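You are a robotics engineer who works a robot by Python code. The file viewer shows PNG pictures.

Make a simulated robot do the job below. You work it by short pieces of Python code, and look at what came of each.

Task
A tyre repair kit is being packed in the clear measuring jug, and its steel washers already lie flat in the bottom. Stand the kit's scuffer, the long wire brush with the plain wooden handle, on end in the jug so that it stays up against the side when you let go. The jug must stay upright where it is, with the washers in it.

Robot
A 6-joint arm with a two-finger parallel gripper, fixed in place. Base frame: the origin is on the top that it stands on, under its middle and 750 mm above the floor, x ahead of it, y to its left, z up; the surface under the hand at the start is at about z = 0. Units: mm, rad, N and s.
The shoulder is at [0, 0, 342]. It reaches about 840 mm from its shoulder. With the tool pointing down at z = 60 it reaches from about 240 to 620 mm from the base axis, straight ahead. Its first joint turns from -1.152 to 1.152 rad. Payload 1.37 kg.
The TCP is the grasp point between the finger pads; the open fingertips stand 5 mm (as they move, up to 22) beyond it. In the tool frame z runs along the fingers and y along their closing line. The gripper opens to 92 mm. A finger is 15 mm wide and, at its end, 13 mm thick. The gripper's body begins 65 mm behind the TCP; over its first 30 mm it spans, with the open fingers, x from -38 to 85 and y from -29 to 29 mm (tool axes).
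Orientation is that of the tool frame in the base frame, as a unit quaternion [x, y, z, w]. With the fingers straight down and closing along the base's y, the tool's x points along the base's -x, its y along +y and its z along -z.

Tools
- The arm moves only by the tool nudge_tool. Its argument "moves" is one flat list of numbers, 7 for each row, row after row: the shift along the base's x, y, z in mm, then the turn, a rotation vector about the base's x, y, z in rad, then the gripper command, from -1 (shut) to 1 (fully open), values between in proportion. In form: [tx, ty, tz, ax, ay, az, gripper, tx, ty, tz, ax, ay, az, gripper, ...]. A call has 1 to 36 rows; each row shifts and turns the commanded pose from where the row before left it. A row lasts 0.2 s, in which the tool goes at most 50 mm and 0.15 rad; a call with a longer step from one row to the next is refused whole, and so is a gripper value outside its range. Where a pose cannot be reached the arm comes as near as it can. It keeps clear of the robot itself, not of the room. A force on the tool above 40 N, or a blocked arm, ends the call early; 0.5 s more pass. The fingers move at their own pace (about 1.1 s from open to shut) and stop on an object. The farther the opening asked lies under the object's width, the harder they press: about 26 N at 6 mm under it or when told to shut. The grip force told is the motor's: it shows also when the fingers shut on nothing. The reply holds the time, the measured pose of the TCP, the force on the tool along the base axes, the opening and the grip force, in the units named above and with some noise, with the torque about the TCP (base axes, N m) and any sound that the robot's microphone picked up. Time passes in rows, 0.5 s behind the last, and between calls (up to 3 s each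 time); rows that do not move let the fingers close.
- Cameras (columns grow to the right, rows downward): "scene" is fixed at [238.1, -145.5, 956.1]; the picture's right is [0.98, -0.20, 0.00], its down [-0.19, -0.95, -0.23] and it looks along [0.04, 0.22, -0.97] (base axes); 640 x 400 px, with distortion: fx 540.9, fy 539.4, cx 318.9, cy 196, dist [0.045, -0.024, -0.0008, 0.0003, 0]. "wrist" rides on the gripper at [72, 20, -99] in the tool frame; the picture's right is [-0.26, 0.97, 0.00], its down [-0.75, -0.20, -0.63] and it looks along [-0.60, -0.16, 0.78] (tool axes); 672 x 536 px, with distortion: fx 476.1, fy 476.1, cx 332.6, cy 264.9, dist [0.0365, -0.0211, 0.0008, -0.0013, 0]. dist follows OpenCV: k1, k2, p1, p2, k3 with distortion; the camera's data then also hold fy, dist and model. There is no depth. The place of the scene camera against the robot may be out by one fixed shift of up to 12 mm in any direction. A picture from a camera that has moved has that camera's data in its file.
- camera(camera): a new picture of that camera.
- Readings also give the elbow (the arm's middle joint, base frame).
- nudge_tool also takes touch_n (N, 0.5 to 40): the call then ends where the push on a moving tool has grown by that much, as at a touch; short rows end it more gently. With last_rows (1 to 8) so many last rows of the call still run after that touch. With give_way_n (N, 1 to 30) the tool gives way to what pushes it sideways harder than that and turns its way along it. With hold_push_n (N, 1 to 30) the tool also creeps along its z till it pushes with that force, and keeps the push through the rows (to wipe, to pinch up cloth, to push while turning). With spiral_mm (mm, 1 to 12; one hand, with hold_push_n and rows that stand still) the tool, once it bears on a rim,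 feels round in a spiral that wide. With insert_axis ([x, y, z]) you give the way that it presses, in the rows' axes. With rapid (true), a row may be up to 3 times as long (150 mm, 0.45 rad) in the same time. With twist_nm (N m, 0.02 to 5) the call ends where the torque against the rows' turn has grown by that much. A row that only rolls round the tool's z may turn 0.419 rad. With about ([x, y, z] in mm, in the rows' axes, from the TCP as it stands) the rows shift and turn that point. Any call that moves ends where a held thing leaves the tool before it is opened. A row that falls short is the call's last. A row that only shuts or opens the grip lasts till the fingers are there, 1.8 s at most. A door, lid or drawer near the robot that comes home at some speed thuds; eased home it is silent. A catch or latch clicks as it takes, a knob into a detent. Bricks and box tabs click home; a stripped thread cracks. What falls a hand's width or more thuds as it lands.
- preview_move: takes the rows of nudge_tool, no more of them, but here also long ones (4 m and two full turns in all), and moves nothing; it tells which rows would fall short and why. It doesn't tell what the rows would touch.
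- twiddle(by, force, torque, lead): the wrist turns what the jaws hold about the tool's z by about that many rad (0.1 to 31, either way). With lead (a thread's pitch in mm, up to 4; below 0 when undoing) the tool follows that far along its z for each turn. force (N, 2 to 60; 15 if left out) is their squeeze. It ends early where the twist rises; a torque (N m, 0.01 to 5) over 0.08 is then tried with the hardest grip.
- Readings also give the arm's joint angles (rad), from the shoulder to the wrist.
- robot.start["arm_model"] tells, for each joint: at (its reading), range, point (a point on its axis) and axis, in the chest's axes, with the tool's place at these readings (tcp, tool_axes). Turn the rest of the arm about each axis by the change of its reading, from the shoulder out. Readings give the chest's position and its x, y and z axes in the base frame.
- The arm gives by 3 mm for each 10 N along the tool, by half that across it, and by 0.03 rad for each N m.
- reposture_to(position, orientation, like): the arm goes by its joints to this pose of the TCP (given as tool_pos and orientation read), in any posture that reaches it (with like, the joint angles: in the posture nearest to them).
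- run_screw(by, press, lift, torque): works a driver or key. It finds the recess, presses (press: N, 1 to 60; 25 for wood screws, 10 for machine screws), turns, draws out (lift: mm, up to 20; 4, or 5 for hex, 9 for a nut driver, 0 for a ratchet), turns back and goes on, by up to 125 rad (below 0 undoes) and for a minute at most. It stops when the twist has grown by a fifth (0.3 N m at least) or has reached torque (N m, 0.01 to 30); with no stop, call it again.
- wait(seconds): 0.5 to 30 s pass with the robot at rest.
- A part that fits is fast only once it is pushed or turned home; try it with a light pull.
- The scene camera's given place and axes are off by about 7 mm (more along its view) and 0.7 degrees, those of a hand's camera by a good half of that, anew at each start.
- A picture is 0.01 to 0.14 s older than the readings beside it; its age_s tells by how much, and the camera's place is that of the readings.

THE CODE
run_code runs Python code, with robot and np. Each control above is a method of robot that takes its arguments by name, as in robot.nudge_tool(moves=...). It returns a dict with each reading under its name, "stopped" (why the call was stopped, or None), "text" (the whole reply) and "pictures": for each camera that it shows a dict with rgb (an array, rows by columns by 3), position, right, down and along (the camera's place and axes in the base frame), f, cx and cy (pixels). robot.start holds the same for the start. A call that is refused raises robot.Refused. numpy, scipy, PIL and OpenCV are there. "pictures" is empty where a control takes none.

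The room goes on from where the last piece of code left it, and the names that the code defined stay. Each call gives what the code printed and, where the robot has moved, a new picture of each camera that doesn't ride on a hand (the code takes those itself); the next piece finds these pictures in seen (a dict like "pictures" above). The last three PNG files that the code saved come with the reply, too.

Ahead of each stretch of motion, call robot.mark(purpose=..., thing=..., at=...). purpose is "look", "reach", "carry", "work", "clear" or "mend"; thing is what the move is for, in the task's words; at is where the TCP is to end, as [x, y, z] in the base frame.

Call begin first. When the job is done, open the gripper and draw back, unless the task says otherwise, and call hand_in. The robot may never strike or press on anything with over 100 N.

Request:
begin()

```text
The code runs in /workdir/runs/start0.
clock: 0.0
tool_pos: [481.2, 55.6, 428.6]
orientation: [0.001, 1.0, 0.0, 0.001]
force: [-0.3, 0.2, 0.2]
moment: [-0.02, 0.03, 0.03]
gripper_width: 91.7
gripper_force: 0.1
joint angles: [-0.115, 0.511, 0.0, 1.229, -0.002, 1.398, 0.117]
elbow: [198.6, 22.9, 639.1]
chest position: [-0.8, 0.2, 341.6]
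chest axes: [[1.0, 0.0004, 0.0], [-0.0004, 1.0, 0.0], [0.0, 0.0, 1.0]]
at 0 s; pictures: scene
```

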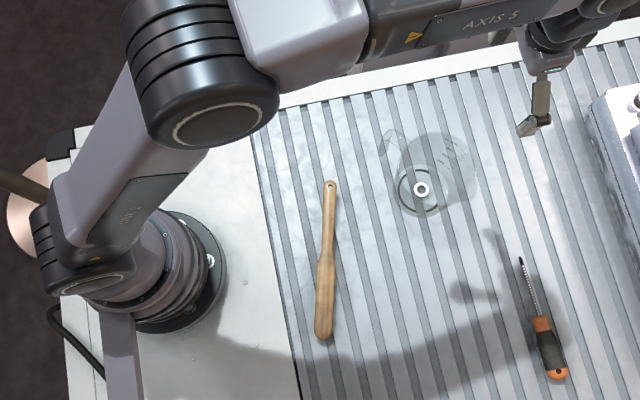

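```python
from PIL import Image
import cv2, json
print(robot.start.keys())
print(robot.start['arm_model'])
s=robot.camera(camera='scene'); w=robot.camera(camera='wrist')
S0=s['pictures']['scene']; W0=w['pictures']['wrist']
for p in (S0,W0):
    print({k:v for k,v in p.items() if k!='rgb'})
Image.fromarray(W0['rgb']).save('w0.png')
Image.fromarray(S0['rgb'][100:380,270:600]).resize((1320,1120),Image.BICUBIC).save('s0.png')
```

```text
dict_keys(['stopped', 'text', 'clock', 'tool_pos', 'orientation', 'force', 'moment', 'gripper_width', 'gripper_force', 'joint angles', 'elbow', 'chest position', 'chest axes', 'pictures', 'arm_model'])
{'at': [-0.11537, 0.51191, 0.0, 1.22941, -0.00105, 1.39783, 0.11694], 'range': [[-1.11701, 1.11701], [-1.46608, 2.05949], [0.0, 0.0], [0.03491, 2.56563], [-2.86234, 2.86234], [-2.00713, 2.00713], [-3.00197, 3.00197]], 'point': [[0.0, 0.0, -122.0], [0.0, 0.0, 0.0], [52.3, 6.1, 93.8], [200.8, 23.3, 297.5], [294.1, 34.1, 312.3], [481.6, 55.8, 279.8], [481.8, 55.8, 211.8]], 'axis': [[0.0, 0.0, -1.0], [-0.1151, 0.9934, 0.0], [0.0, 0.0, 0.0], [-0.1151, 0.9934, 0.0], [0.9789, 0.1134, -0.1698], [-0.1153, 0.9933, -0.0011], [0.0024, -0.0008, -1.0]], 'slides': [False, False, False, False, False, False, False], 'tcp': [482.1, 55.7, 85.8], 'tool_axes': [[-1.0, 0.0014, -0.0024], [0.0014, 1.0, -0.0008], [0.0024, -0.0008, -1.0]]}
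{'position': array([ 238.1, -145.5,  956.1]), 'right': array([ 0.9801, -0.1987,  0.    ]), 'down': array([-0.1936, -0.9547, -0.2258]), 'along': array([ 0.0449,  0.2213, -0.9742]), 'f': 540.9, 'cx': 318.9, 'cy': 196.0, 'fy': 539.4, 'dist': array([ 0.045 , -0.024 , -0.0008,  0.0003,  0.    ]), 'model': 'radial', 'age_s': 0.05}
{'position': array([409.2,  76.5, 527.2]), 'right': array([0.2638, 0.9646, 0.001 ]), 'down': array([ 0.7495, -0.2056,  0.6292]), 'along': array([ 0.6072, -0.1652, -0.7772]), 'f': 476.1, 'cx': 332.6, 'cy': 264.9, 'fy': 476.1, 'dist': array([ 0.0365, -0.0211,  0.0008, -0.0013,  0.    ]), 'model': 'radial', 'age_s': 0.031}
at 0 s; pictures: w0.png, s0.png
```

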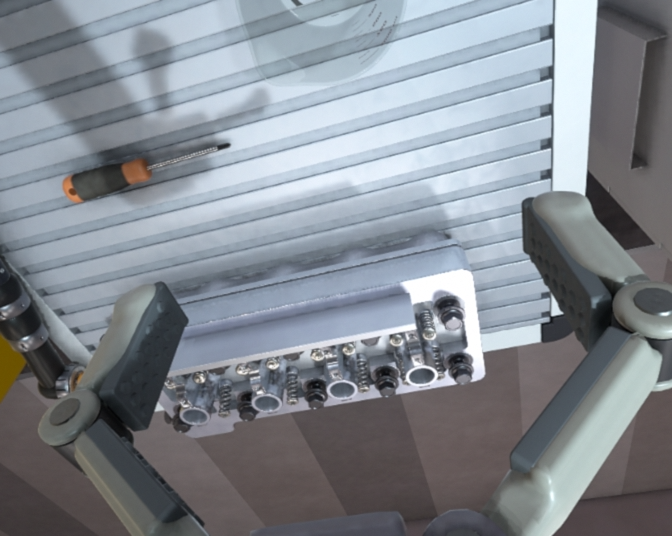

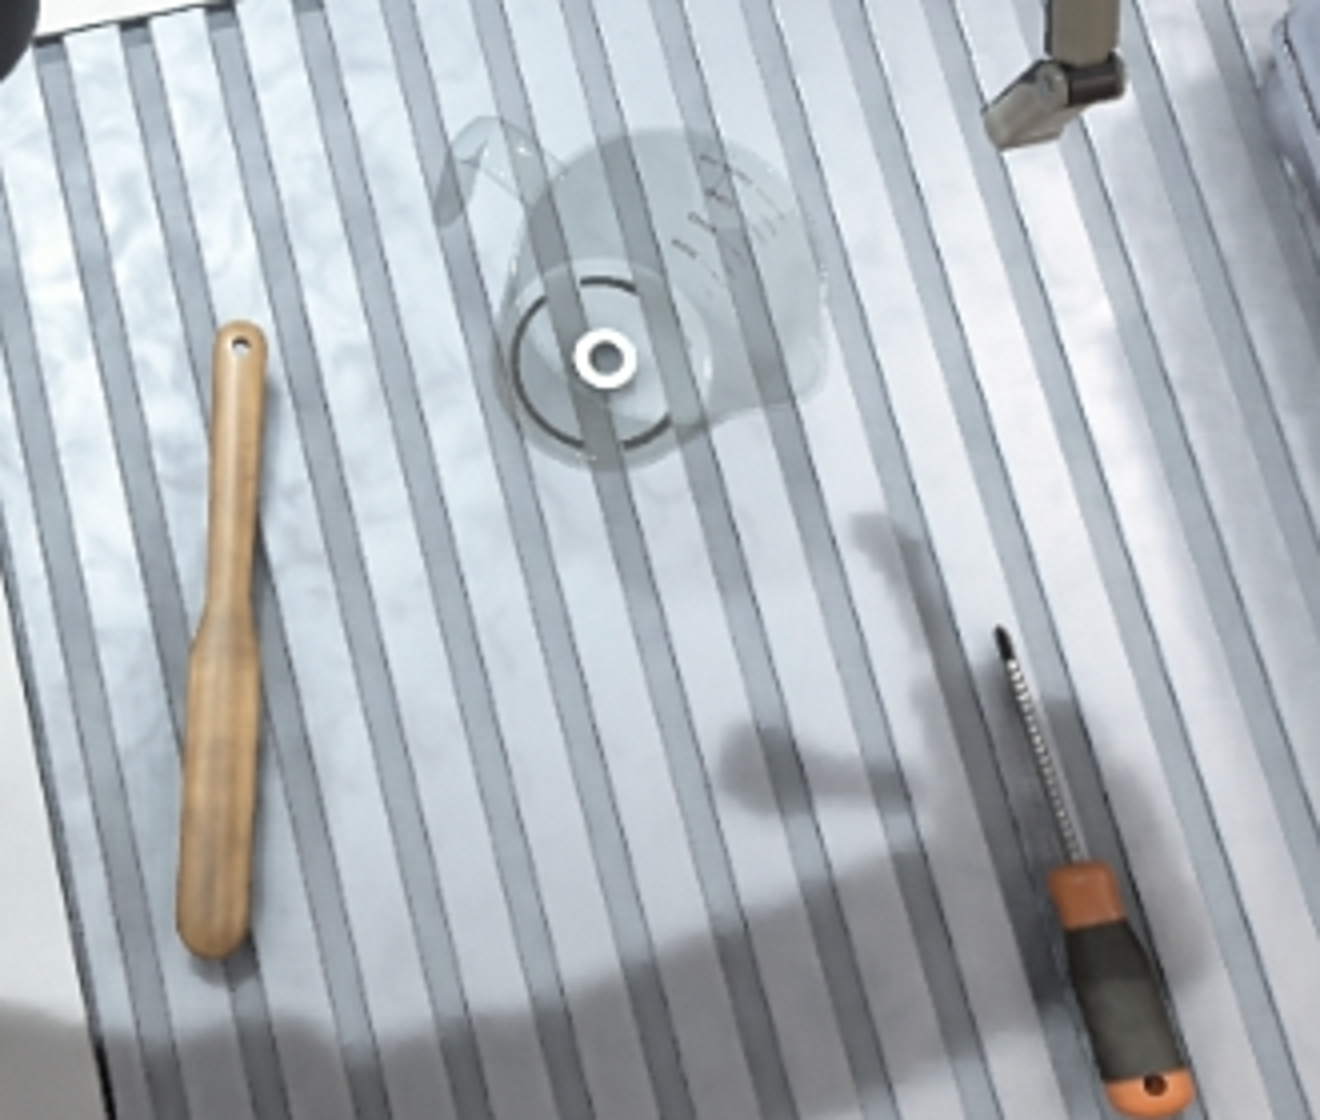

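```python
from scipy.spatial.transform import Rotation as Rot
def ray(P,u,v):
    K=np.array([[P['f'],0,P['cx']],[0,P.get('fy',P['f']),P['cy']],[0,0,1]])
    n=cv2.undistortPoints(np.array([[[u,v]]],float),K,np.array(P['dist']))[0,0]
    d=n[0]*np.array(P['right'])+n[1]*np.array(P['down'])+np.array(P['along'])
    return d/np.linalg.norm(d)
def onz(P,u,v,z):
    d=ray(P,u,v); o=np.array(P['position']); return o+d*(z-o[2])/d[2]
def proj(P,X):
    X=np.atleast_2d(np.array(X,float))-np.array(P['position'])
    c=np.stack([X@np.array(P['right']),X@np.array(P['down']),X@np.array(P['along'])],1)
    K=np.array([[P['f'],0,P['cx']],[0,P.get('fy',P['f']),P['cy']],[0,0,1]])
    return cv2.projectPoints(c,np.zeros(3),np.zeros(3),K,np.array(P['dist']))[0][:,0]
def crop(P,x0,y0,x1,y1,k,name,gain=None):
    a=P['rgb'][y0:y1,x0:x1].astype(float)
    if gain:
        lo,hi=gain; a=np.clip((a-lo)/(hi-lo)*255,0,255)
    Image.fromarray(a.astype(np.uint8)).resize(((x1-x0)*k,(y1-y0)*k),Image.BICUBIC).save(name)
def c2(u,v): return 270+(u+.5)/4-.5,100+(v+.5)/4-.5
for n,(u,v),z in [('handle end',(241,320),25),('hole',(240,345),25),('neck',(228,600),25),('head st',(224,660),30),('head end',(213,958),30),('washer',(605,358),4),('ringL',(512,362),0),('ringR',(690,362),0),('sd tip',(1000,628),5),('sd end',(1160,1115),12)]:
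    print(n,onz(S0,*c2(u,v),z).round(1))
print('sd tip w',onz(W0,230,145,5),'sd end',onz(W0,64,190,12))
# average several pictures
acc=[robot.camera(camera='scene')['pictures']['scene']['rgb'].astype(float) for i in range(8)]
SA=dict(S0); SA['rgb']=np.mean(acc,0)
crop(SA,365,115,495,230,9,'jug.png',(110,240))
crop(SA,295,170,360,350,6,'brush.png')
acc=[robot.camera(camera='wrist')['pictures']['wrist']['rgb'].astype(float) for i in range(6)]
WA=dict(W0); WA['rgb']=np.mean(acc,0)
crop(WA,210,0,430,110,6,'jugw.png',(110,240))
```

```text
handle end [306.1  91.5  25. ]
hole [303.3  80.4  25. ]
neck [275.1 -30.1  25. ]
head st [268.1 -55.5  30. ]
head end [ 238.8 -174.9   30. ]
washer [465.3  46.6   4. ]
ringL [424.5  54.    0. ]
ringR [503.5  38.    0. ]
sd tip [ 604.2 -106.2    5. ]
sd end [ 608.1 -312.4   12. ]
sd tip w [ 611.60115454 -102.46063473    5.        ] sd end [ 611.14133776 -318.19971912   12.        ]
at 0 s; pictures: jug.png, brush.png, jugw.png
```

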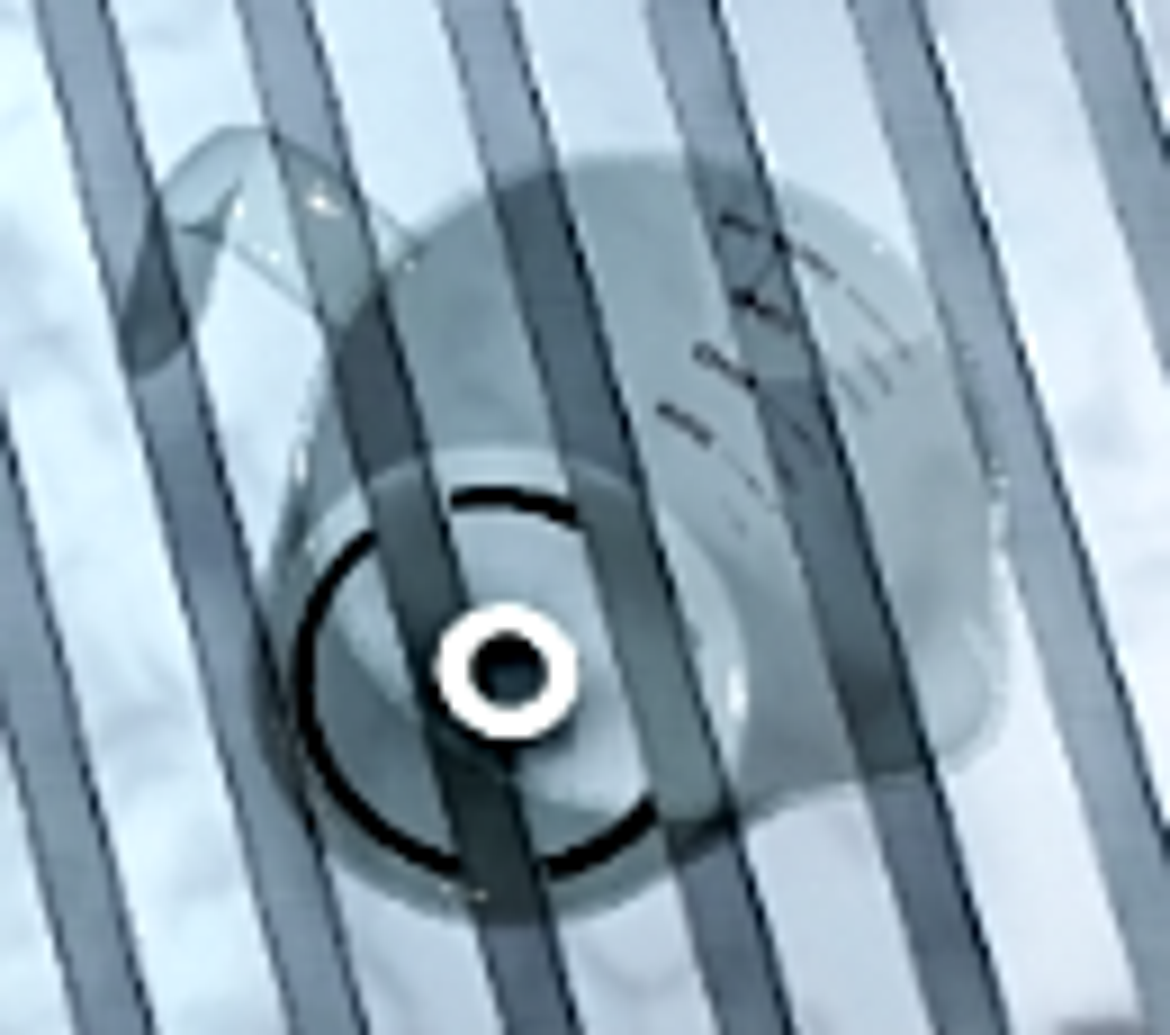

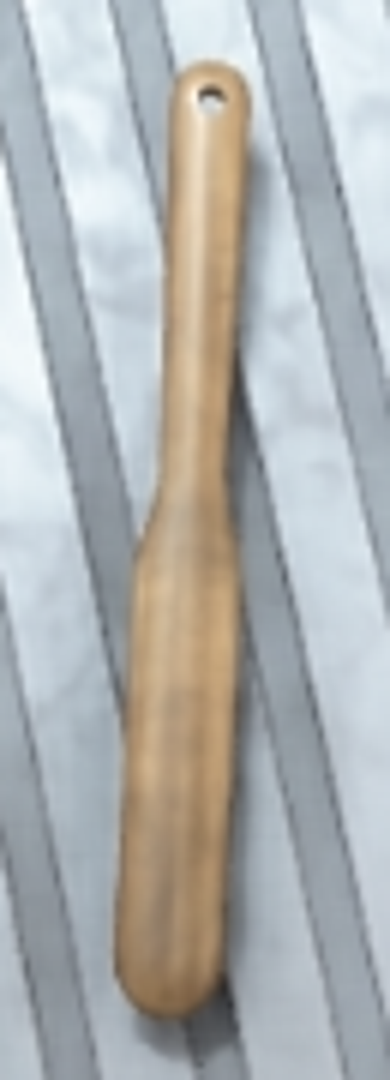

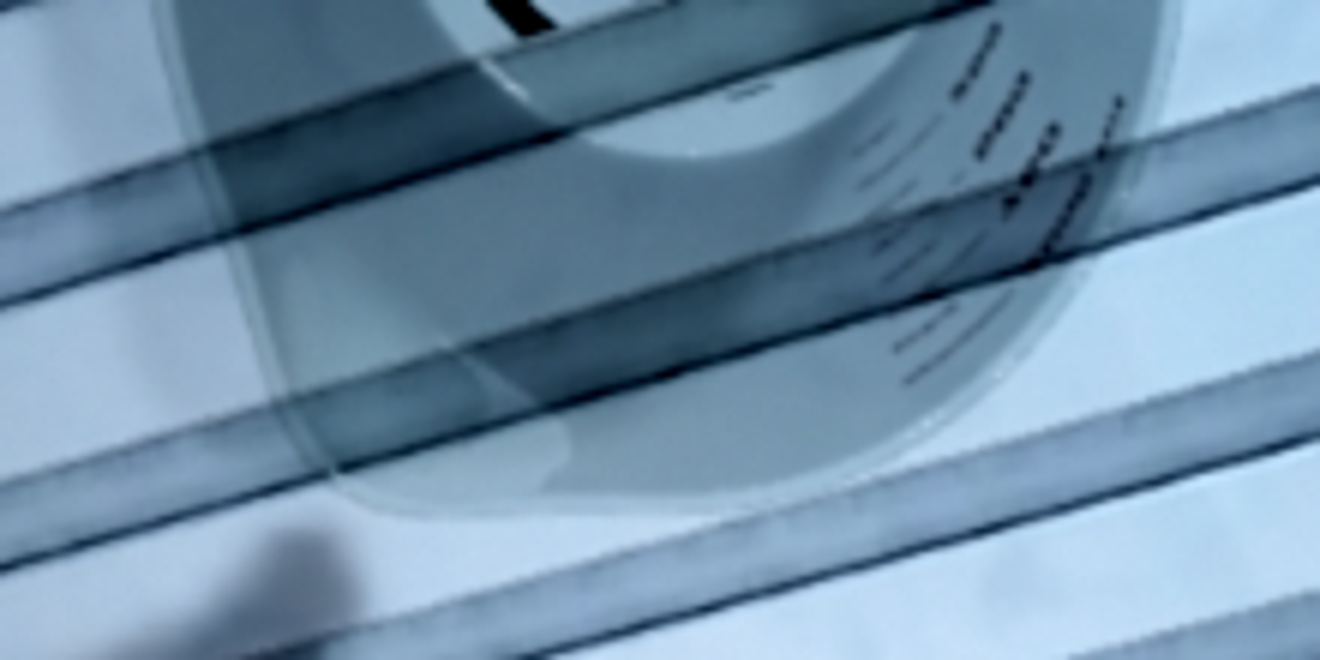

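```python
def zs(u,v): return 365+(u+.5)/9-.5,115+(v+.5)/9-.5
def zw(u,v): return 210+(u+.5)/6-.5,(v+.5)/6-.5
def fitc(pts):
    p=np.array(pts)[:,:2]; A=np.c_[2*p,np.ones(len(p))]; s=np.linalg.lstsq(A,(p**2).sum(1),rcond=None)[0]
    r=np.sqrt(s[2]+s[0]**2+s[1]**2); return s[:2].round(1),round(r,1),np.abs(np.linalg.norm(p-s[:2],axis=1)-r).max().round(1)
ring=[(305,680),(325,590),(365,545),(460,497),(570,512),(640,815),(560,865),(450,860),(350,785)]
print('ring',fitc([onz(S0,*zs(*p),0) for p in ring]))
rim=[(420,235),(500,185),(640,152),(780,178),(880,238),(950,320),(995,450),(335,370),(340,620),(420,725),(560,805)]
rimw=[(1182,0),(1150,170),(1085,300),(1000,390),(900,460),(155,0),(185,130)]
for h in (100,120,130,140,150,160):
    print(h,fitc([onz(S0,*zs(*p),h) for p in rim]),fitc([onz(W0,*zw(*p),h) for p in rimw]),onz(S0,*zs(975,735),h).round(0),onz(W0,*zw(350,495),h).round(0))
print('washer',onz(S0,*zs(435,670),5),onz(S0,*zs(580,670),5))

def Rof(r): return Rot.from_quat(r['orientation'])
def toolR(a,t):
    # option B: tool x toward the handle's end, tool z tilted by t toward the head
    a=np.array([a[0],a[1],0.]); a/=np.linalg.norm(a); dn=np.array([0,0,-1.])
    z=dn*np.cos(t)+a*np.sin(t); x=-a*np.cos(t)+dn*np.sin(t); y=np.cross(z,x)
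    return Rot.from_matrix(np.c_[x,y,z])
def seg(p0,R0,p1,R1,g,step=40,rstep=0.12,n=None):
    d=np.array(p1,float)-np.array(p0,float); rv=(R1*R0.inv()).as_rotvec()
    if n is None: n=int(max(1,np.ceil(np.linalg.norm(d)/step),np.ceil(np.linalg.norm(rv)/rstep)))
    return [list(d/n)+list(rv/n)+[g] for i in range(n)]
def flat(rows): return [float(x) for r in rows for x in r]
a=np.array([238.8-306.1,-174.9-91.5,0]); a/=np.linalg.norm(a); print(a)
p0=np.array(robot.start['tool_pos']); R0=Rof(robot.start)
for t in (0.35,0.52):
    Rg=toolR(a,t); pg=np.array([288,20,20.])
    rows=seg(p0,R0,pg-100*Rg.as_matrix()[:,2],Rg,0,n=1)+seg(pg-100*Rg.as_matrix()[:,2],Rg,pg,Rg,0,n=1)
    Re=toolR(a,t-np.radians(60)); 
    rows+=seg(pg,Rg,[380,100,340],Re,0,n=1)+seg([380,100,340],Re,[482,115,340],Re,0,n=1)+seg([482,115,340],Re,[482,115,180],Re,0,n=1)
    print(robot.preview_move(moves=flat(rows))['text'])
```

```text
ring (array([464.5,  45.9]), np.float64(38.9), np.float64(1.0))
100 (array([477.5,  56.2]), np.float64(63.3), np.float64(1.6)) (array([479.5,  48.8]), np.float64(67.9), np.float64(0.7)) [522.  -1. 100.] [529. -15. 100.]
120 (array([472. ,  51.5]), np.float64(61.8), np.float64(1.5)) (array([476.2,  50.1]), np.float64(64.7), np.float64(0.7)) [515.  -4. 120.] [523. -10. 120.]
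130 (array([469.2,  49.1]), np.float64(61.0), np.float64(1.5)) (array([474.6,  50.7]), np.float64(63.1), np.float64(0.7)) [512.  -6. 130.] [520.  -8. 130.]
140 (array([466.4,  46.8]), np.float64(60.3), np.float64(1.5)) (array([472.9,  51.4]), np.float64(61.6), np.float64(0.6)) [508.  -8. 140.] [518.  -6. 140.]
150 (array([463.6,  44.4]), np.float64(59.6), np.float64(1.5)) (array([471.3,  52. ]), np.float64(60.0), np.float64(0.6)) [505.  -9. 150.] [515.  -4. 150.]
160 (array([460.8,  42.1]), np.float64(58.8), np.float64(1.4)) (array([469.7,  52.6]), np.float64(58.4), np.float64(0.6)) [502. -11. 160.] [512.  -2. 160.]
washer [451.03422609  49.53565664   5.        ] [479.47441409  43.75403334   5.        ]
[-0.24493262 -0.9695401   0.        ]
would fall short: row 2, 3 (row 2: joint 6 at its end (1 is at the shoulder); short by 75.0 mm and 0.0 rad; another posture of the arm reaches the last pose)
would fall short: row 2, 3 (row 2: joint 6 at its end (1 is at the shoulder); short by 74.0 mm and 0.0 rad; another posture of the arm reaches the last pose)
at 0 s; pictures: scene
```

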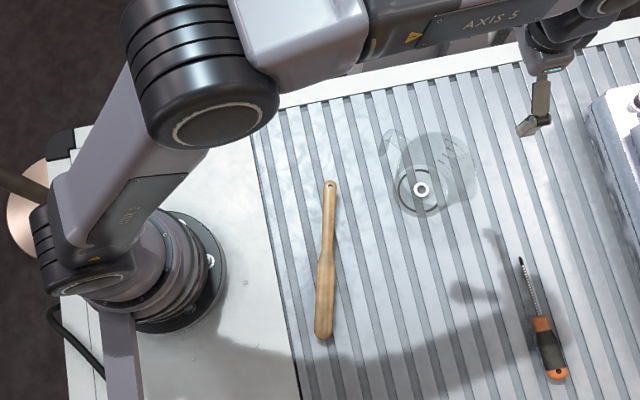

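```python
from scipy.optimize import least_squares
AM=robot.start['arm_model']; q0=np.array(AM['at']); PT=np.array(AM['point']); AX=np.array(AM['axis']); RG=np.array(AM['range'])
CH=np.array(robot.start['chest position'])
idx=[0,1,3,4,5,6]
def fk(q):
    R=np.eye(3); t=np.zeros(3); pts=[]
    for k,i in enumerate(idx):
        pts.append(R@PT[i]+t+CH)
        Ri=Rot.from_rotvec(AX[i]/np.linalg.norm(AX[i])*(q[k]-q0[i])).as_matrix()
        t=t+R@(PT[i]-Ri@PT[i]); R=R@Ri
    return R@np.array(AM['tcp'])+t+CH, Rot.from_matrix(R@np.array(AM['tool_axes']).T), pts
def ik(p,R,qi):
    def f(q):
        a,b,_=fk(q); return np.r_[a-p,200*(b*R.inv()).as_rotvec()]
    s=least_squares(f,qi); return s.x,np.linalg.norm(s.fun)
def track(poses,qi,n=8,verbose=True):
    q=np.array(qi); out=[]
    for (pa,Ra),(pb,Rb) in zip(poses[:-1],poses[1:]):
        rv=(Rb*Ra.inv()).as_rotvec()
        for s in np.linspace(0,1,n+1)[1:]:
            q,e=ik(np.array(pa)+(np.array(pb)-np.array(pa))*s,Rot.from_rotvec(rv*s)*Ra,q); out.append(q)
        if verbose: print('   ',np.round(pb),q.round(2),round(e,2),'OUT' if ((q<RG[idx,0])|(q>RG[idx,1])).any() else '')
    return np.array(out)
flip=Rot.from_rotvec([0,0,np.pi])
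for opt in 'BA':
  for t in (0,0.17,0.35,0.52):
    Rg=toolR(a,t); Re=toolR(a,t-np.radians(60))
    if opt=='A': Rg=Rg*flip; Re=Re*flip
    pg=np.array([288,20,20.])
    print(opt,t)
    track([(p0,R0),(pg-100*Rg.as_matrix()[:,2],Rg),(pg,Rg),([380,100,340],Re),([482,115,340],Re),([482,115,180],Re)],q0[idx])
```

```text
B 0
    [288.  20. 120.] [-0.07  0.7   2.42 -0.    0.01  1.89] 0.0 
    [288.  20.  20.] [-0.07  1.05  2.33  0.   -0.24  1.89] 0.0 
    [380 100 340] [ 0.18  0.41  2.17 -1.82 -1.1   3.78] 0.0 OUT
    [482 115 340] [ 0.11  0.6   1.78 -1.86 -1.11  4.01] 0.0 OUT
    [482 115 180] [ 0.11  0.95  1.8  -1.66 -1.04  3.59] 0.0 OUT
B 0.17
    [292.  36. 119.] [-0.22  0.73  2.35 -0.84  0.2   2.87] 0.0 
    [288.  20.  20.] [-0.17  1.05  2.29 -2.25  0.2   4.25] 0.0 OUT
    [380 100 340] [ 0.13  0.35  2.14 -5.11  0.97  7.11] 0.0 OUT
    [482 115 340] [ 0.07  0.56  1.74 -5.18  1.01  7.33] 0.0 OUT
    [482 115 180] [ 0.07  0.89  1.8  -4.91  0.88  6.87] 0.0 OUT
B 0.35
    [296.  53. 114.] [-0.36  0.79  2.25 -0.77  0.42  2.93] 0.0 
    [288.  20.  20.] [-0.27  1.08  2.22 -1.5   0.3   3.61] 0.0 OUT
    [380 100 340] [0.06 0.31 2.09 0.97 0.87 1.06] 0.0 
    [482 115 340] [0.01 0.54 1.68 0.87 0.95 1.26] 0.0 
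    [482 115 180] [0.01 0.84 1.79 1.19 0.74 0.79] 0.0 
B 0.52
    [300.  68. 107.] [-0.46  0.87  2.13 -0.71  0.62  2.96] 0.0 
    [288.  20.  20.] [-0.35  1.12  2.14 -1.17  0.46  3.36] 0.0 OUT
    [380 100 340] [-0.01  0.28  2.04  0.73  0.82  1.32] 0.0 
    [482 115 340] [-0.04  0.53  1.62  0.64  0.94  1.49] 0.0 
    [482 115 180] [-0.04  0.81  1.76  0.94  0.64  1.07] 0.0 
A 0
    [288.  20. 120.] [-0.07  0.7   2.42 -0.    0.01 -1.25] 0.0 
    [288.  20.  20.] [-0.07  1.05  2.33  0.   -0.24 -1.26] 0.0 
    [380 100 340] [ 0.18  0.41  2.17 -1.82 -1.1   0.64] 0.0 
    [482 115 340] [ 0.11  0.6   1.78 -1.86 -1.11  0.87] 0.0 
    [482 115 180] [ 0.11  0.95  1.8  -1.66 -1.04  0.45] 0.0 
A 0.17
    [292.  36. 119.] [-0.22  0.73  2.35 -0.84  0.2  -0.27] 0.0 
    [288.  20.  20.] [-0.17  1.05  2.29 -2.25  0.2   1.11] 0.0 
    [380 100 340] [ 0.13  0.35  2.14 -5.11  0.97  3.97] 0.0 OUT
    [482 115 340] [ 0.07  0.56  1.74 -5.18  1.01  4.19] 0.0 OUT
    [482 115 180] [ 0.07  0.89  1.8  -4.91  0.88  3.73] 0.0 OUT
A 0.35
    [296.  53. 114.] [-0.36  0.79  2.25 -0.77  0.42 -0.21] 0.0 
    [288.  20.  20.] [-0.27  1.08  2.22 -1.5   0.3   0.46] 0.0 
    [380 100 340] [ 0.06  0.31  2.09  0.97  0.87 -2.08] 0.0 
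    [482 115 340] [ 0.01  0.54  1.68  0.87  0.95 -1.88] 0.0 
    [482 115 180] [ 0.01  0.84  1.79  1.19  0.74 -2.35] 0.0 
A 0.52
    [300.  68. 107.] [-0.46  0.87  2.13 -0.71  0.62 -0.18] 0.0 
    [288.  20.  20.] [-0.35  1.12  2.14 -1.17  0.46  0.22] 0.0 
    [380 100 340] [-0.01  0.28  2.04  0.73  0.82 -1.82] 0.0 
    [482 115 340] [-0.04  0.53  1.62  0.64  0.94 -1.65] 0.0 
    [482 115 180] [-0.04  0.81  1.76  0.94  0.64 -2.07] 0.0
at 0 s; pictures: none, as the robot has not moved
```

```python
def state(r):
    print({k:r[k] for k in ('clock','tool_pos','orientation','force','moment','gripper_width','gripper_force','joint angles','stopped') if k in r})
def snap(cam,n=5):
    ps=[robot.camera(camera=cam)['pictures'][cam] for i in range(n)]
    P=dict(ps[-1]); P['rgb']=np.mean([p['rgb'].astype(float) for p in ps],0).astype(np.uint8)
    for k in ('position','right','down','along'): P[k]=np.mean([p[k] for p in ps],0)
    return P
robot.mark(purpose='reach',thing='scuffer (wire brush) handle',at=[288,20,15])
p1=np.array([415,40,270.]); R1=Rot.from_rotvec([0,0,np.radians(-78)])*R0
rows=seg(p0,R0,p1,R1,0.4,rstep=0.14)
print(robot.preview_move(moves=flat(rows))['text'])
r=robot.nudge_tool(moves=flat(rows)); state(r)
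pc,Rc=p1,R1
W1=snap('wrist'); Image.fromarray(W1['rgb']).resize((1344,1072),Image.BICUBIC).save('w1.png')
```

```text
every row is in reach
{'clock': 2.5, 'tool_pos': [417.5, 37.7, 268.2], 'orientation': [0.629, 0.777, -0.001, 0.001], 'force': [0.7, 0.5, 0.8], 'moment': [-0.03, 0.0, 0.0], 'gripper_width': 63.7, 'gripper_force': 0.1, 'joint angles': [-0.093, 0.503, 0.0, 1.859, -0.002, 0.782, 1.456], 'stopped': None}
at 2 s; pictures: scene, w1.png
```

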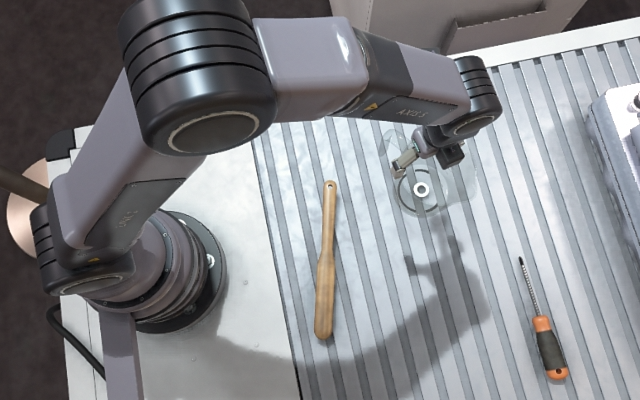

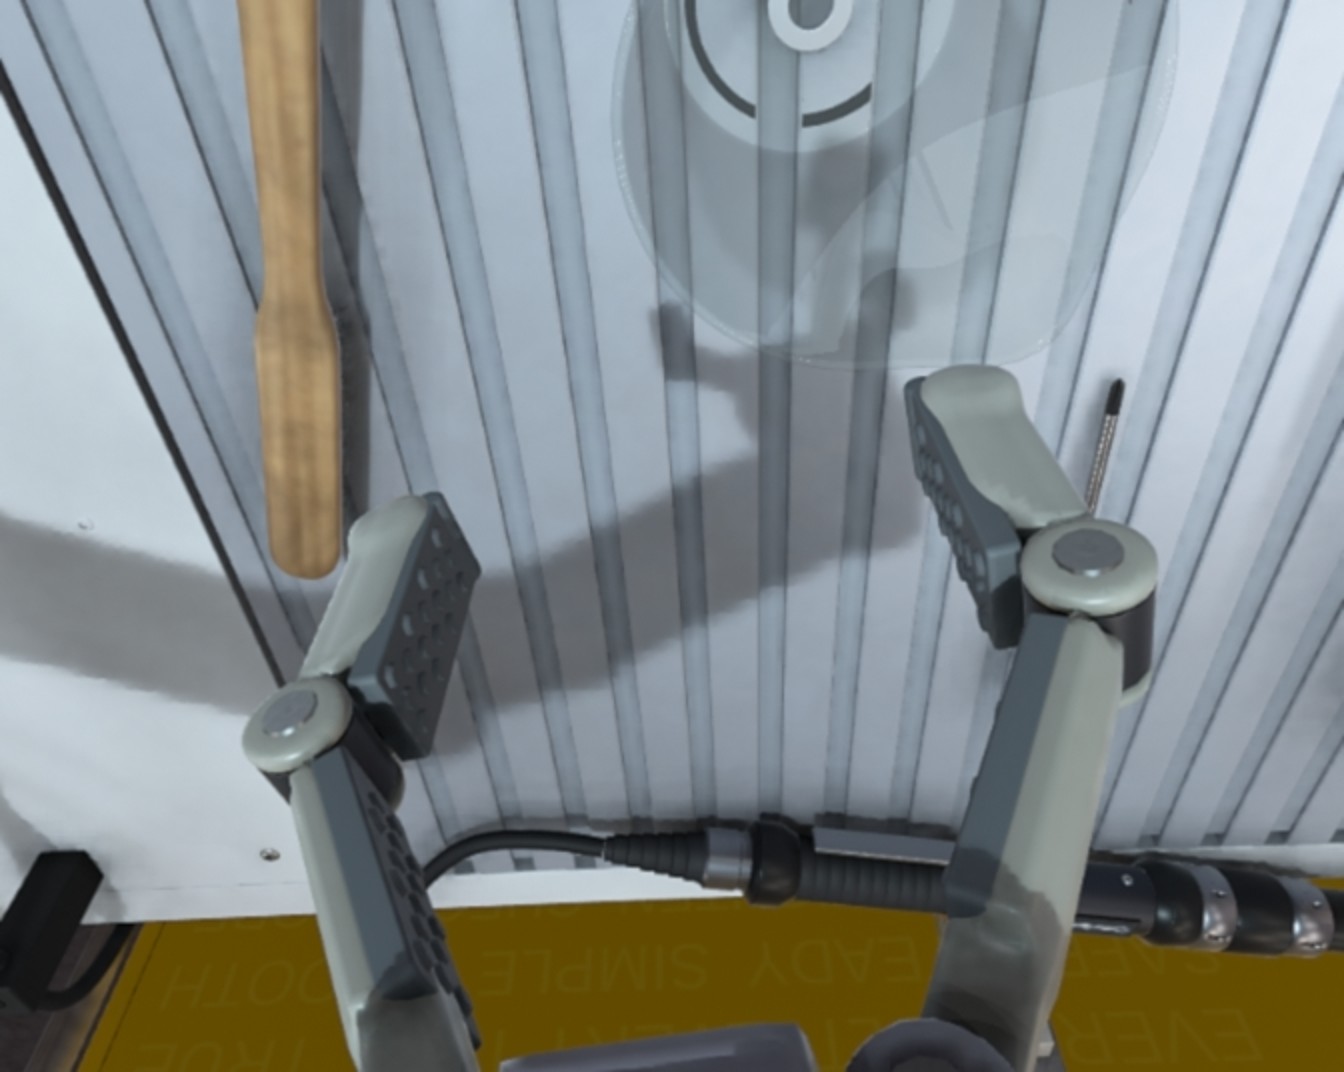

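```python
W1=snap('wrist',10)
crop(W1,105,120,205,305,6,'b1.png',(40,220))
crop(W1,295,0,600,195,4,'j1.png',(90,220))
def tri(obs):
    A=np.zeros((3,3)); b=np.zeros(3)
    for P,u,v in obs:
        d=ray(P,u,v); M=np.eye(3)-np.outer(d,d); A+=M; b+=M@np.array(P['position'])
    X=np.linalg.solve(A,b)
    return X.round(1),[round(float(np.linalg.norm(np.cross(X-np.array(P['position']),ray(P,u,v)))),1) for P,u,v in obs]
print(W1['position'])
print('sd tip',tri([(W1,559.5,190),(W0,230,145)]),tri([(W1,559.5,190),(S0,*c2(1000,628))]))
print('washer',tri([(W1,405,4),(S0,*c2(605,358))]))
print('head end',tri([(W1,155,289),(S0,*c2(213,958))]))
print('shoulder L',tri([(W1,128,160),(S0,*c2(191,655))]),'R',tri([(W1,169,171),(S0,*c2(260,662))]))
ring=[(690,10),(700,55),(722,90),(752,111),(808,121),(840,112),(868,94)]
print('ring',fitc([onz(W1,u/2-.25,v/2-.25,0) for u,v in ring]))
rim=[(632,0),(612,90),(620,180),(660,270),(720,330),(780,357),(1178,30),(1170,120),(1140,200)]
for h in (130,140,150,160): print(h,fitc([onz(W1,u/2-.25,v/2-.25,h) for u,v in rim]))
for z in (0,10,20): print('washer',z,onz(W1,405,4,z),onz(S0,*c2(605,358),z))
```

```text
[421.5 112.5 367.5]
sd tip (array([ 606.7, -102.9,    7.6]), [4.0, 4.0]) (array([ 604.6, -106.2,    3.9]), [0.0, 0.0])
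washer (array([464.7,  45.6,   8.6]), [0.5, 0.5])
head end (array([ 238.8, -174.8,   33.7]), [0.0, 0.0])
shoulder L (array([253.6, -49.2,  25.9]), [1.6, 1.6]) R (array([282.6, -58.8,  27.3]), [0.7, 0.7])
ring (array([464.4,  46.6]), np.float64(39.3), np.float64(0.2))
130 (array([470.2,  42.6]), np.float64(65.6), np.float64(1.4))
140 (array([468.1,  45.6]), np.float64(62.9), np.float64(1.4))
150 (array([466.1,  48.5]), np.float64(60.1), np.float64(1.3))
160 (array([464. ,  51.4]), np.float64(57.3), np.float64(1.3))
washer 0 [466.28040627  43.81940393   0.        ] [466.27431496  47.45143339   0.        ]
washer 10 [465.06189182  45.68826369  10.        ] [463.88780398  45.43332406  10.        ]
washer 20 [463.84337736  47.55712345  20.        ] [461.501293    43.41521472  20.        ]
at 2 s; pictures: b1.png, j1.png
```

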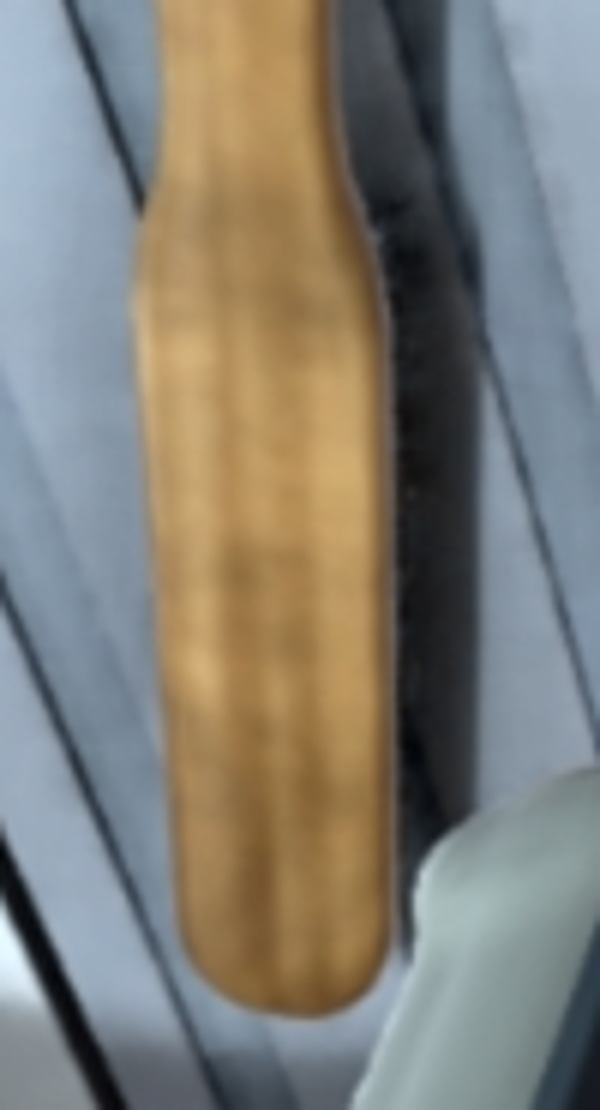

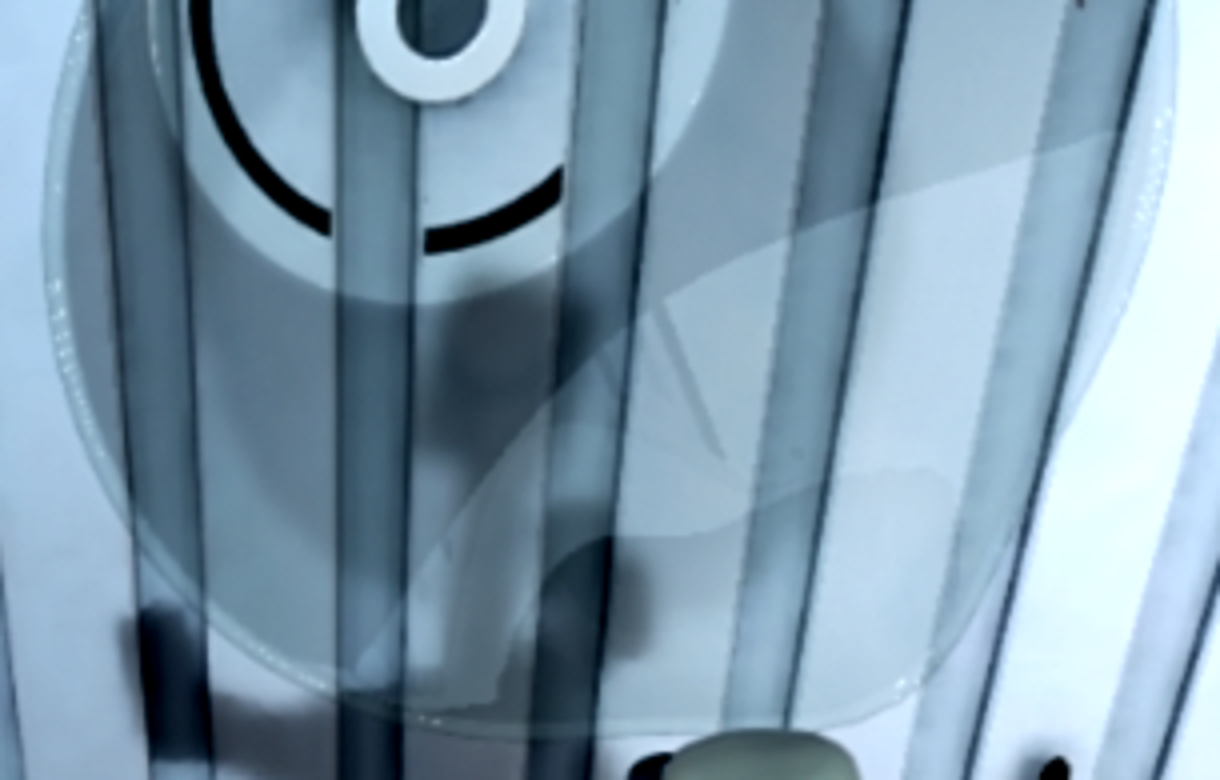

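```python
def edges(P,rows,x0,x1):
    im=P['rgb'].astype(float); sc=(im[...,0]-im[...,2])/(im[...,0]+im[...,2]+1)
    out=[]
    for v in rows:
        l=sc[v,x0:x1]; th=0.5*(np.percentile(l,20)+np.percentile(l[l>0.08],40)) if (l>0.08).any() else None
        if th is None: continue
        i=np.where(l>th)[0]; i0,i1=i[0],i[-1]
        if i0==0 or i1==len(l)-1: continue
        e0=i0-(l[i0]-th)/(l[i0]-l[i0-1]); e1=i1+(l[i1]-th)/(l[i1]-l[i1+1])
        out.append((v,x0+e0,x0+e1))
    return np.array(out)
ES=edges(SA,range(184,337),305,345); EW=edges(W1,range(2,282,10),100,190)
def match(P,E,Q,F):
    res=[]
    for v,e0,e1 in E:
        best=None
        for z in np.arange(-5,60,0.25):
            X=onz(P,(e0+e1)/2,v,z); u2,v2=proj(Q,X)[0]
            if v2<F[0,0] or v2>F[-1,0]: continue
            err=abs(u2-np.interp(v2,F[:,0],(F[:,1]+F[:,2])/2))
            if best is None or err<best[0]: best=(err,X,np.linalg.norm(np.cross(onz(P,e0,v,z)-onz(P,e1,v,z),a)))
        if best: res.append(best); print(v,best[1].round(1),round(best[0],2),'w',round(best[2],1))
    return res
_=match(W1,EW,SA,ES)
```

```text
2.0 [298.4  60.   36. ] 0.0 w 24.0
12.0 [297.2  54.7  36.2] 0.0 w 23.8
22.0 [295.5  49.   35.8] 0.02 w 23.5
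32.0 [294.1  43.3  35.5] 0.0 w 23.4
42.0 [292.3  37.3  35. ] 0.01 w 23.1
52.0 [291.1  31.5  35.8] 0.01 w 22.8
62.0 [289.4  25.3  35.5] 0.02 w 22.4
72.0 [287.8  19.   35.5] 0.01 w 21.9
82.0 [286.4  12.6  35.8] 0.0 w 21.6
92.0 [284.7   5.9  35.5] 0.0 w 21.3
102.0 [283.4  -0.4  37. ] 0.02 w 20.7
112.0 [281.4  -7.6  36.2] 0.01 w 20.7
122.0 [279.5 -14.8  36.2] 0.01 w 20.4
132.0 [277.5 -22.4  35.7] 0.02 w 20.3
142.0 [275.6 -29.9  36. ] 0.01 w 21.7
152.0 [273.5 -37.4  36.8] 0.01 w 24.7
162.0 [270.9 -46.   35.5] 0.02 w 28.9
172.0 [268.1 -55.2  33.7] 0.01 w 31.3
182.0 [266.5 -63.2  34.8] 0.0 w 31.8
192.0 [264.2 -72.1  34.8] 0.01 w 31.8
202.0 [262.  -81.2  34.8] 0.02 w 31.9
212.0 [259.6 -90.4  35. ] 0.01 w 31.8
222.0 [257.2 -99.7  35.5] 0.01 w 31.6
232.0 [ 255.  -109.2   36.2] 0.01 w 31.8
242.0 [ 252.3 -119.6   36. ] 0.0 w 31.6
252.0 [ 249.3 -130.6   35.5] 0.01 w 31.8
262.0 [ 246.5 -141.4   35.8] 0.0 w 31.8
272.0 [ 243.6 -152.3   36.2] 0.02 w 31.3
at 2 s; pictures: none, as the robot has not moved
```

```python
a=np.array([-54.8,-212.3,0]); a/=np.linalg.norm(a)
HE=np.array([238.3,-174.6,35.3]); G=HE-188*a; print(G)
Rg=toolR(a,0)
def meas(n=4):
    rs=[robot.camera(camera='wrist') for i in range(n)]
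    if 'tool_pos' in rs[0]:
        return np.mean([x['tool_pos'] for x in rs],0),Rot.from_quat([x['orientation'] for x in rs]).mean()
print(meas())
pm=np.array(r['tool_pos']); Rm=Rof(r)
pa=np.array([310,13,165.]); pb=np.array([G[0],G[1],95.])
rows=seg(pm,Rm,pa,Rg,0.2,n=4)+seg(pa,Rg,pb,Rg,0.2,n=3)
print(robot.preview_move(moves=flat(rows))['text'])
r=robot.nudge_tool(moves=flat(rows)); state(r)
W2=snap('wrist'); 
im=cv2.resize(W2['rgb'],None,fx=2,fy=2,interpolation=cv2.INTER_CUBIC)
for s_ in range(0,272,20):
    u,v=proj(W2,HE-s_*a)[0]; cv2.circle(im,(int(u*2+.5),int(v*2+.5)),3,(255,0,0),-1)
Image.fromarray(im).save('w2.png')
```

```text
[285.28744037   7.43345969  35.3       ]
None
every row is in reach
{'clock': 4.4, 'tool_pos': [284.6, 10.0, 96.7], 'orientation': [0.792, 0.611, -0.001, -0.001], 'force': [-0.1, 0.2, 0.2], 'moment': [0.0, -0.02, -0.01], 'gripper_width': 54.9, 'gripper_force': 0.0, 'joint angles': [-0.035, 0.787, 0.0, 2.429, -0.002, -0.073, 1.862], 'stopped': None}
at 5 s; pictures: scene, w2.png
```

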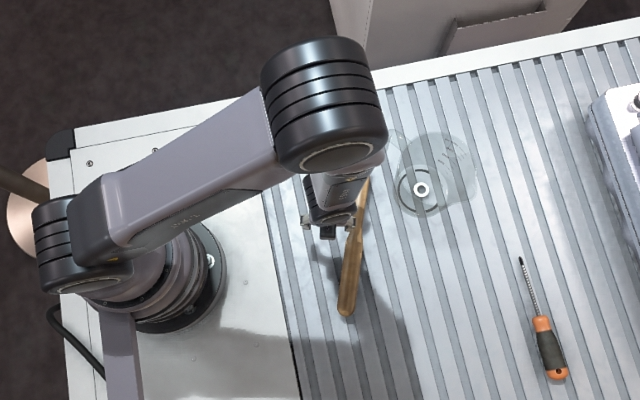

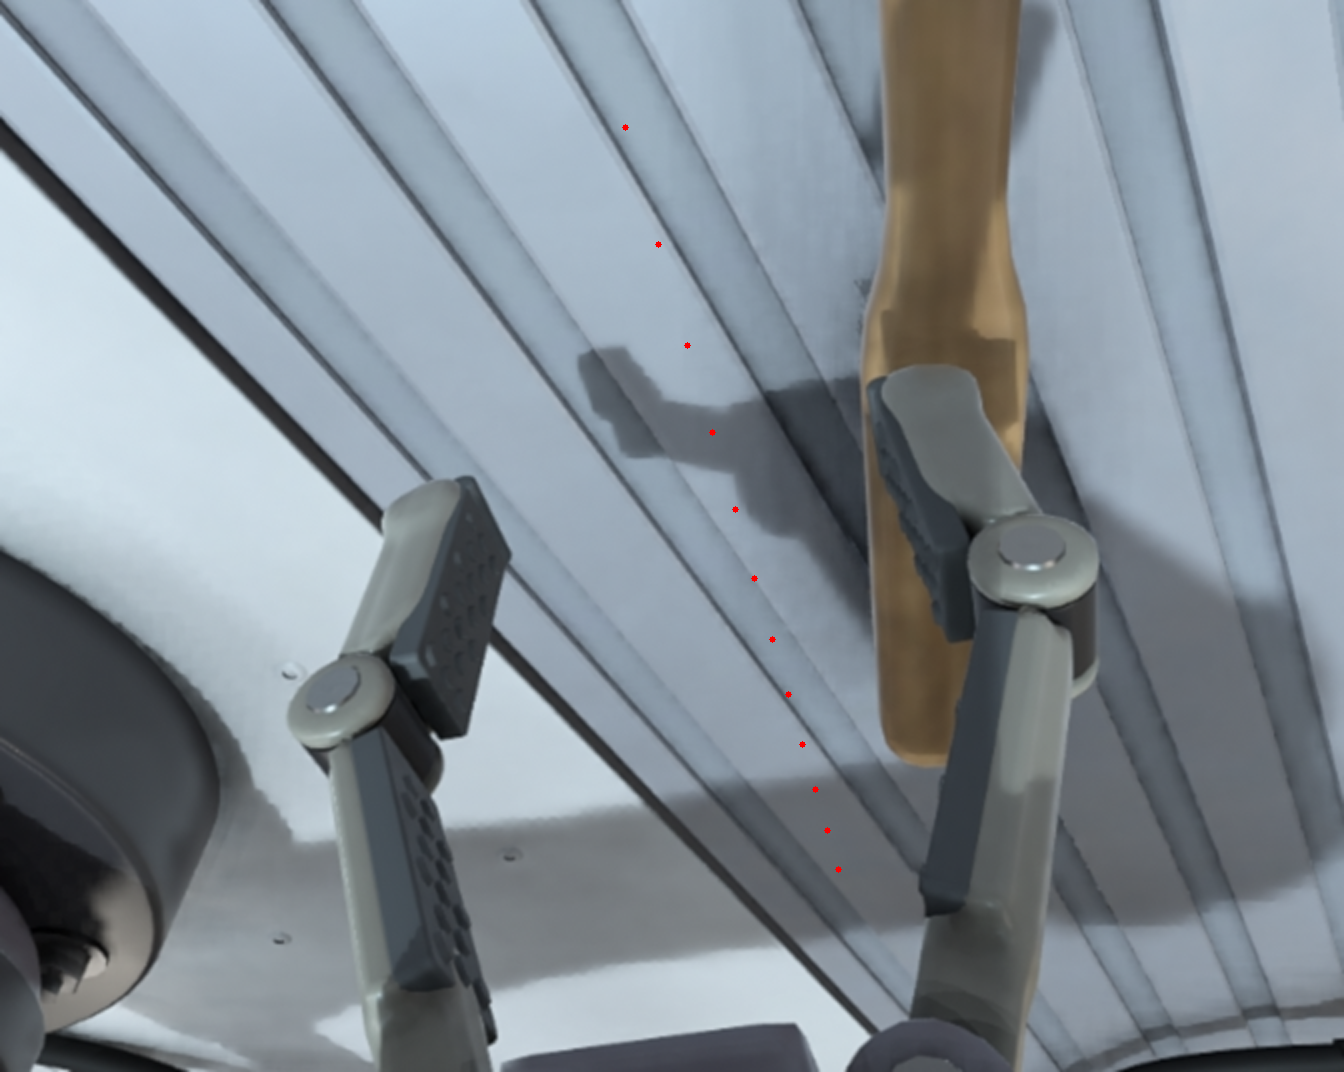

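```python
print(r['text'])
S2=snap('scene',8); W2=snap('wrist',6)
crop(S2,290,110,500,340,5,'s2.png')
Image.fromarray(W2['rgb']).save('w2.png')
print(W2['position'])
```

```text
clock: 4.4
tool_pos: [284.6, 10.0, 96.7]
orientation: [0.792, 0.611, -0.001, -0.001]
force: [-0.1, 0.2, 0.2]
moment: [0.0, -0.02, -0.01]
gripper_width: 54.9
gripper_force: 0.0
joint angles: [-0.035, 0.787, 0.0, 2.429, -0.002, -0.073, 1.862]
elbow: [276.8, 7.6, 574.2]
joints allow a turn about the tool's z of: [1.222, -4.887]
chest position: [-0.8, 0.2, 341.6]
chest axes: [[1.0, 0.0, 0.0], [0.0, 1.0, 0.0], [0.0, 0.0, 1.0]]
[321.7  74.4 195.5]
at 5 s; pictures: s2.png, w2.png
```

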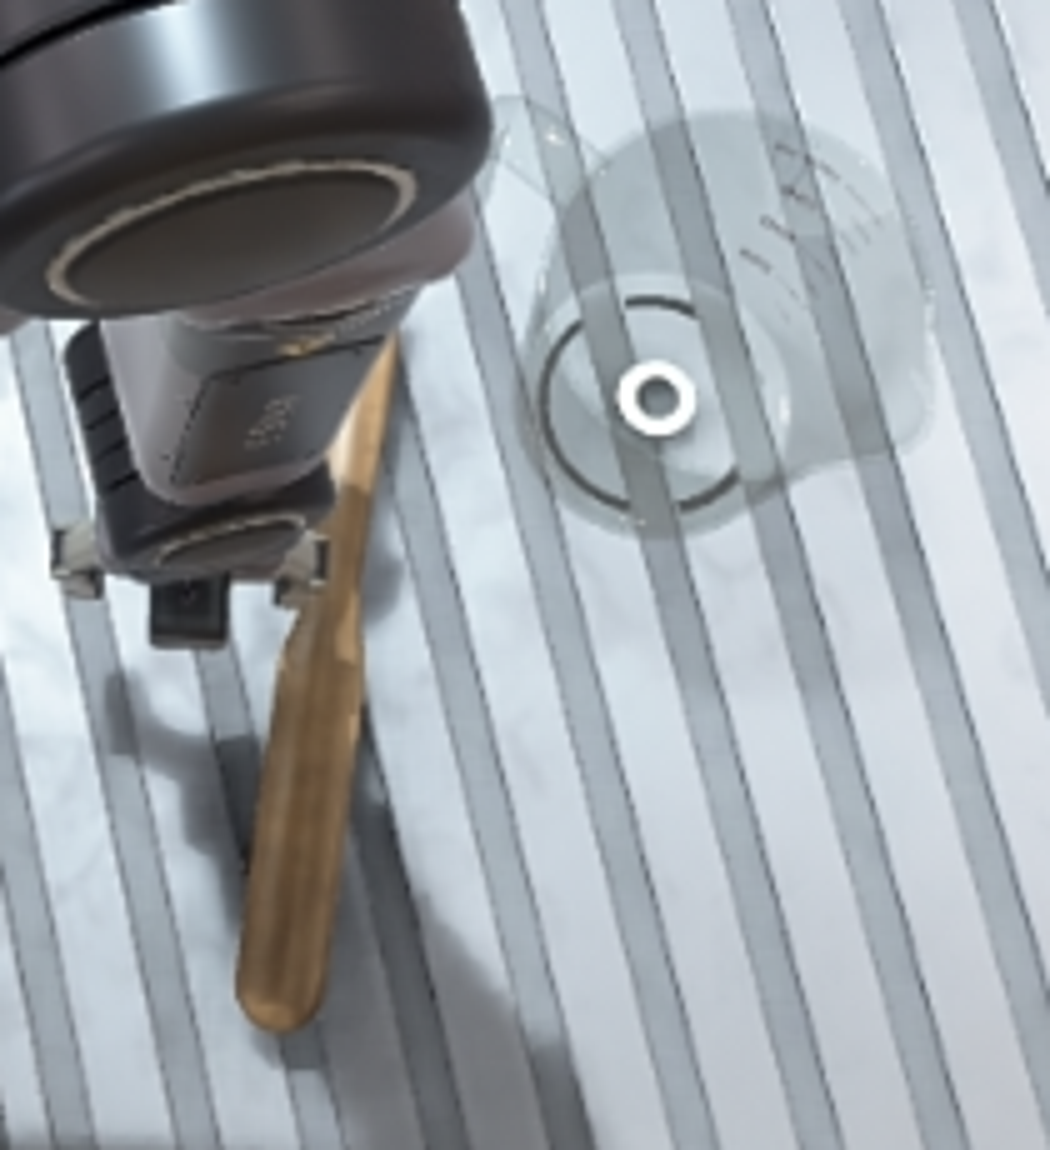

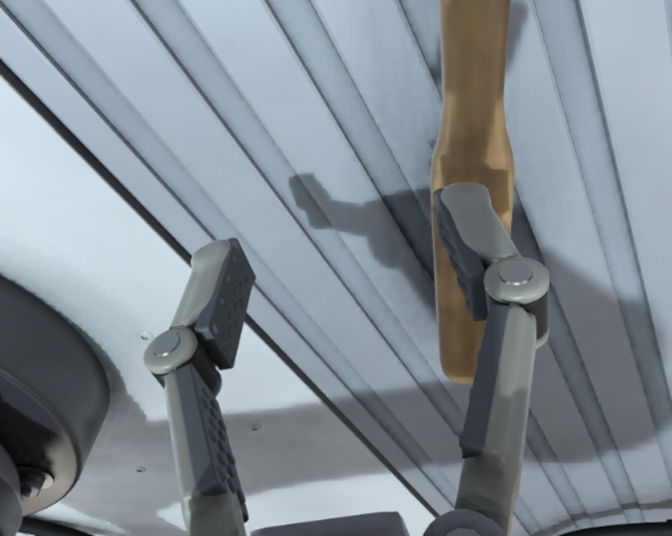

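```python
ES2=edges(S2,range(236,313),328,375); EW2=edges(W2,list(range(2,180,10))+[360],415,530)
print('--- wrist edges at z=35')
L=[]
for v,e0,e1 in EW2[:-1]:
    A_=onz(W2,e0,v,35.3);B_=onz(W2,e1,v,35.3); L.append((A_+B_)/2); print(v,((A_+B_)/2).round(1),np.linalg.norm(np.cross(A_-B_,a)).round(1))
print('--- scene')
M=[]
for v,e0,e1 in ES2[::6]:
    A_=onz(S2,e0,v,35.3);B_=onz(S2,e1,v,35.3); M.append((A_+B_)/2); print(v,((A_+B_)/2).round(1),np.linalg.norm(np.cross(A_-B_,a)).round(1))
print('head end',onz(S2,290+277/5-.4,110+1033/5-.4,35.3),onz(W2,464,384,40),tri([(S2,290+277/5-.4,110+1033/5-.4),(W2,464,384)]))
print('shoulderR',tri([(S2,290+364/5-.4,110+680/5-.4),(W2,513,160)]),'L',tri([(S2,290+279/5-.4,110+660/5-.4),(W2,432,165)]))
```

```text
--- wrist edges at z=35
2.0 [344.2  29.1  35.3] 19.8
12.0 [343.3  26.6  35.3] 19.7
22.0 [342.4  24.   35.3] 19.5
32.0 [341.5  21.3  35.3] 19.3
42.0 [340.5  18.6  35.3] 19.1
52.0 [339.4  15.8  35.3] 19.0
62.0 [338.3  13.   35.3] 18.9
72.0 [337.3  10.1  35.3] 18.6
82.0 [336.2   7.1  35.3] 18.5
92.0 [335.    4.   35.3] 18.6
102.0 [333.9   0.8  35.3] 18.9
112.0 [332.8  -2.5  35.3] 19.7
122.0 [331.6  -5.8  35.3] 20.6
132.0 [330.4  -9.3  35.3] 21.9
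142.0 [329.1 -12.9  35.3] 24.0
152.0 [327.9 -16.6  35.3] 26.3
162.0 [326.3 -20.2  35.3] 27.9
172.0 [325.  -24.1  35.3] 28.9
--- scene
236.0 [327.  -17.9  35.3] 23.6
242.0 [323.3 -27.8  35.3] 28.6
248.0 [320.4 -37.7  35.3] 29.7
254.0 [317.6 -47.7  35.3] 31.1
260.0 [313.2 -57.2  35.3] 31.2
266.0 [309.2 -66.8  35.3] 32.1
272.0 [305.7 -76.4  35.3] 31.8
278.0 [301.9 -85.9  35.3] 32.0
284.0 [298.5 -95.4  35.3] 32.4
290.0 [ 295.6 -105.    35.3] 31.1
296.0 [ 292.6 -114.5   35.3] 30.3
302.0 [ 289.4 -123.9   35.3] 30.1
308.0 [ 286.2 -133.3   35.3] 29.2
head end [ 282.16084915 -146.07469914   35.3       ] [ 279.60523748 -135.92255542   40.        ] (array([ 280. , -145.5,   33.4]), [2.3, 2.3])
shoulderR (array([339.1, -35.1,  21.9]), [1.6, 1.6]) L (array([311.2, -22.3,  19.7]), [0.9, 0.9])
at 5 s; pictures: none, as the robot has not moved
```

```python
W2=snap('wrist',12); S2=snap('scene',12)
crop(W2,400,0,560,220,5,'b2.png',(20,200))
crop(W2,410,280,510,410,6,'b3.png',(20,160))
crop(S2,325,170,390,335,7,'b4.png',(20,220))
```

```text
at 5 s; pictures: b2.png, b3.png, b4.png
```

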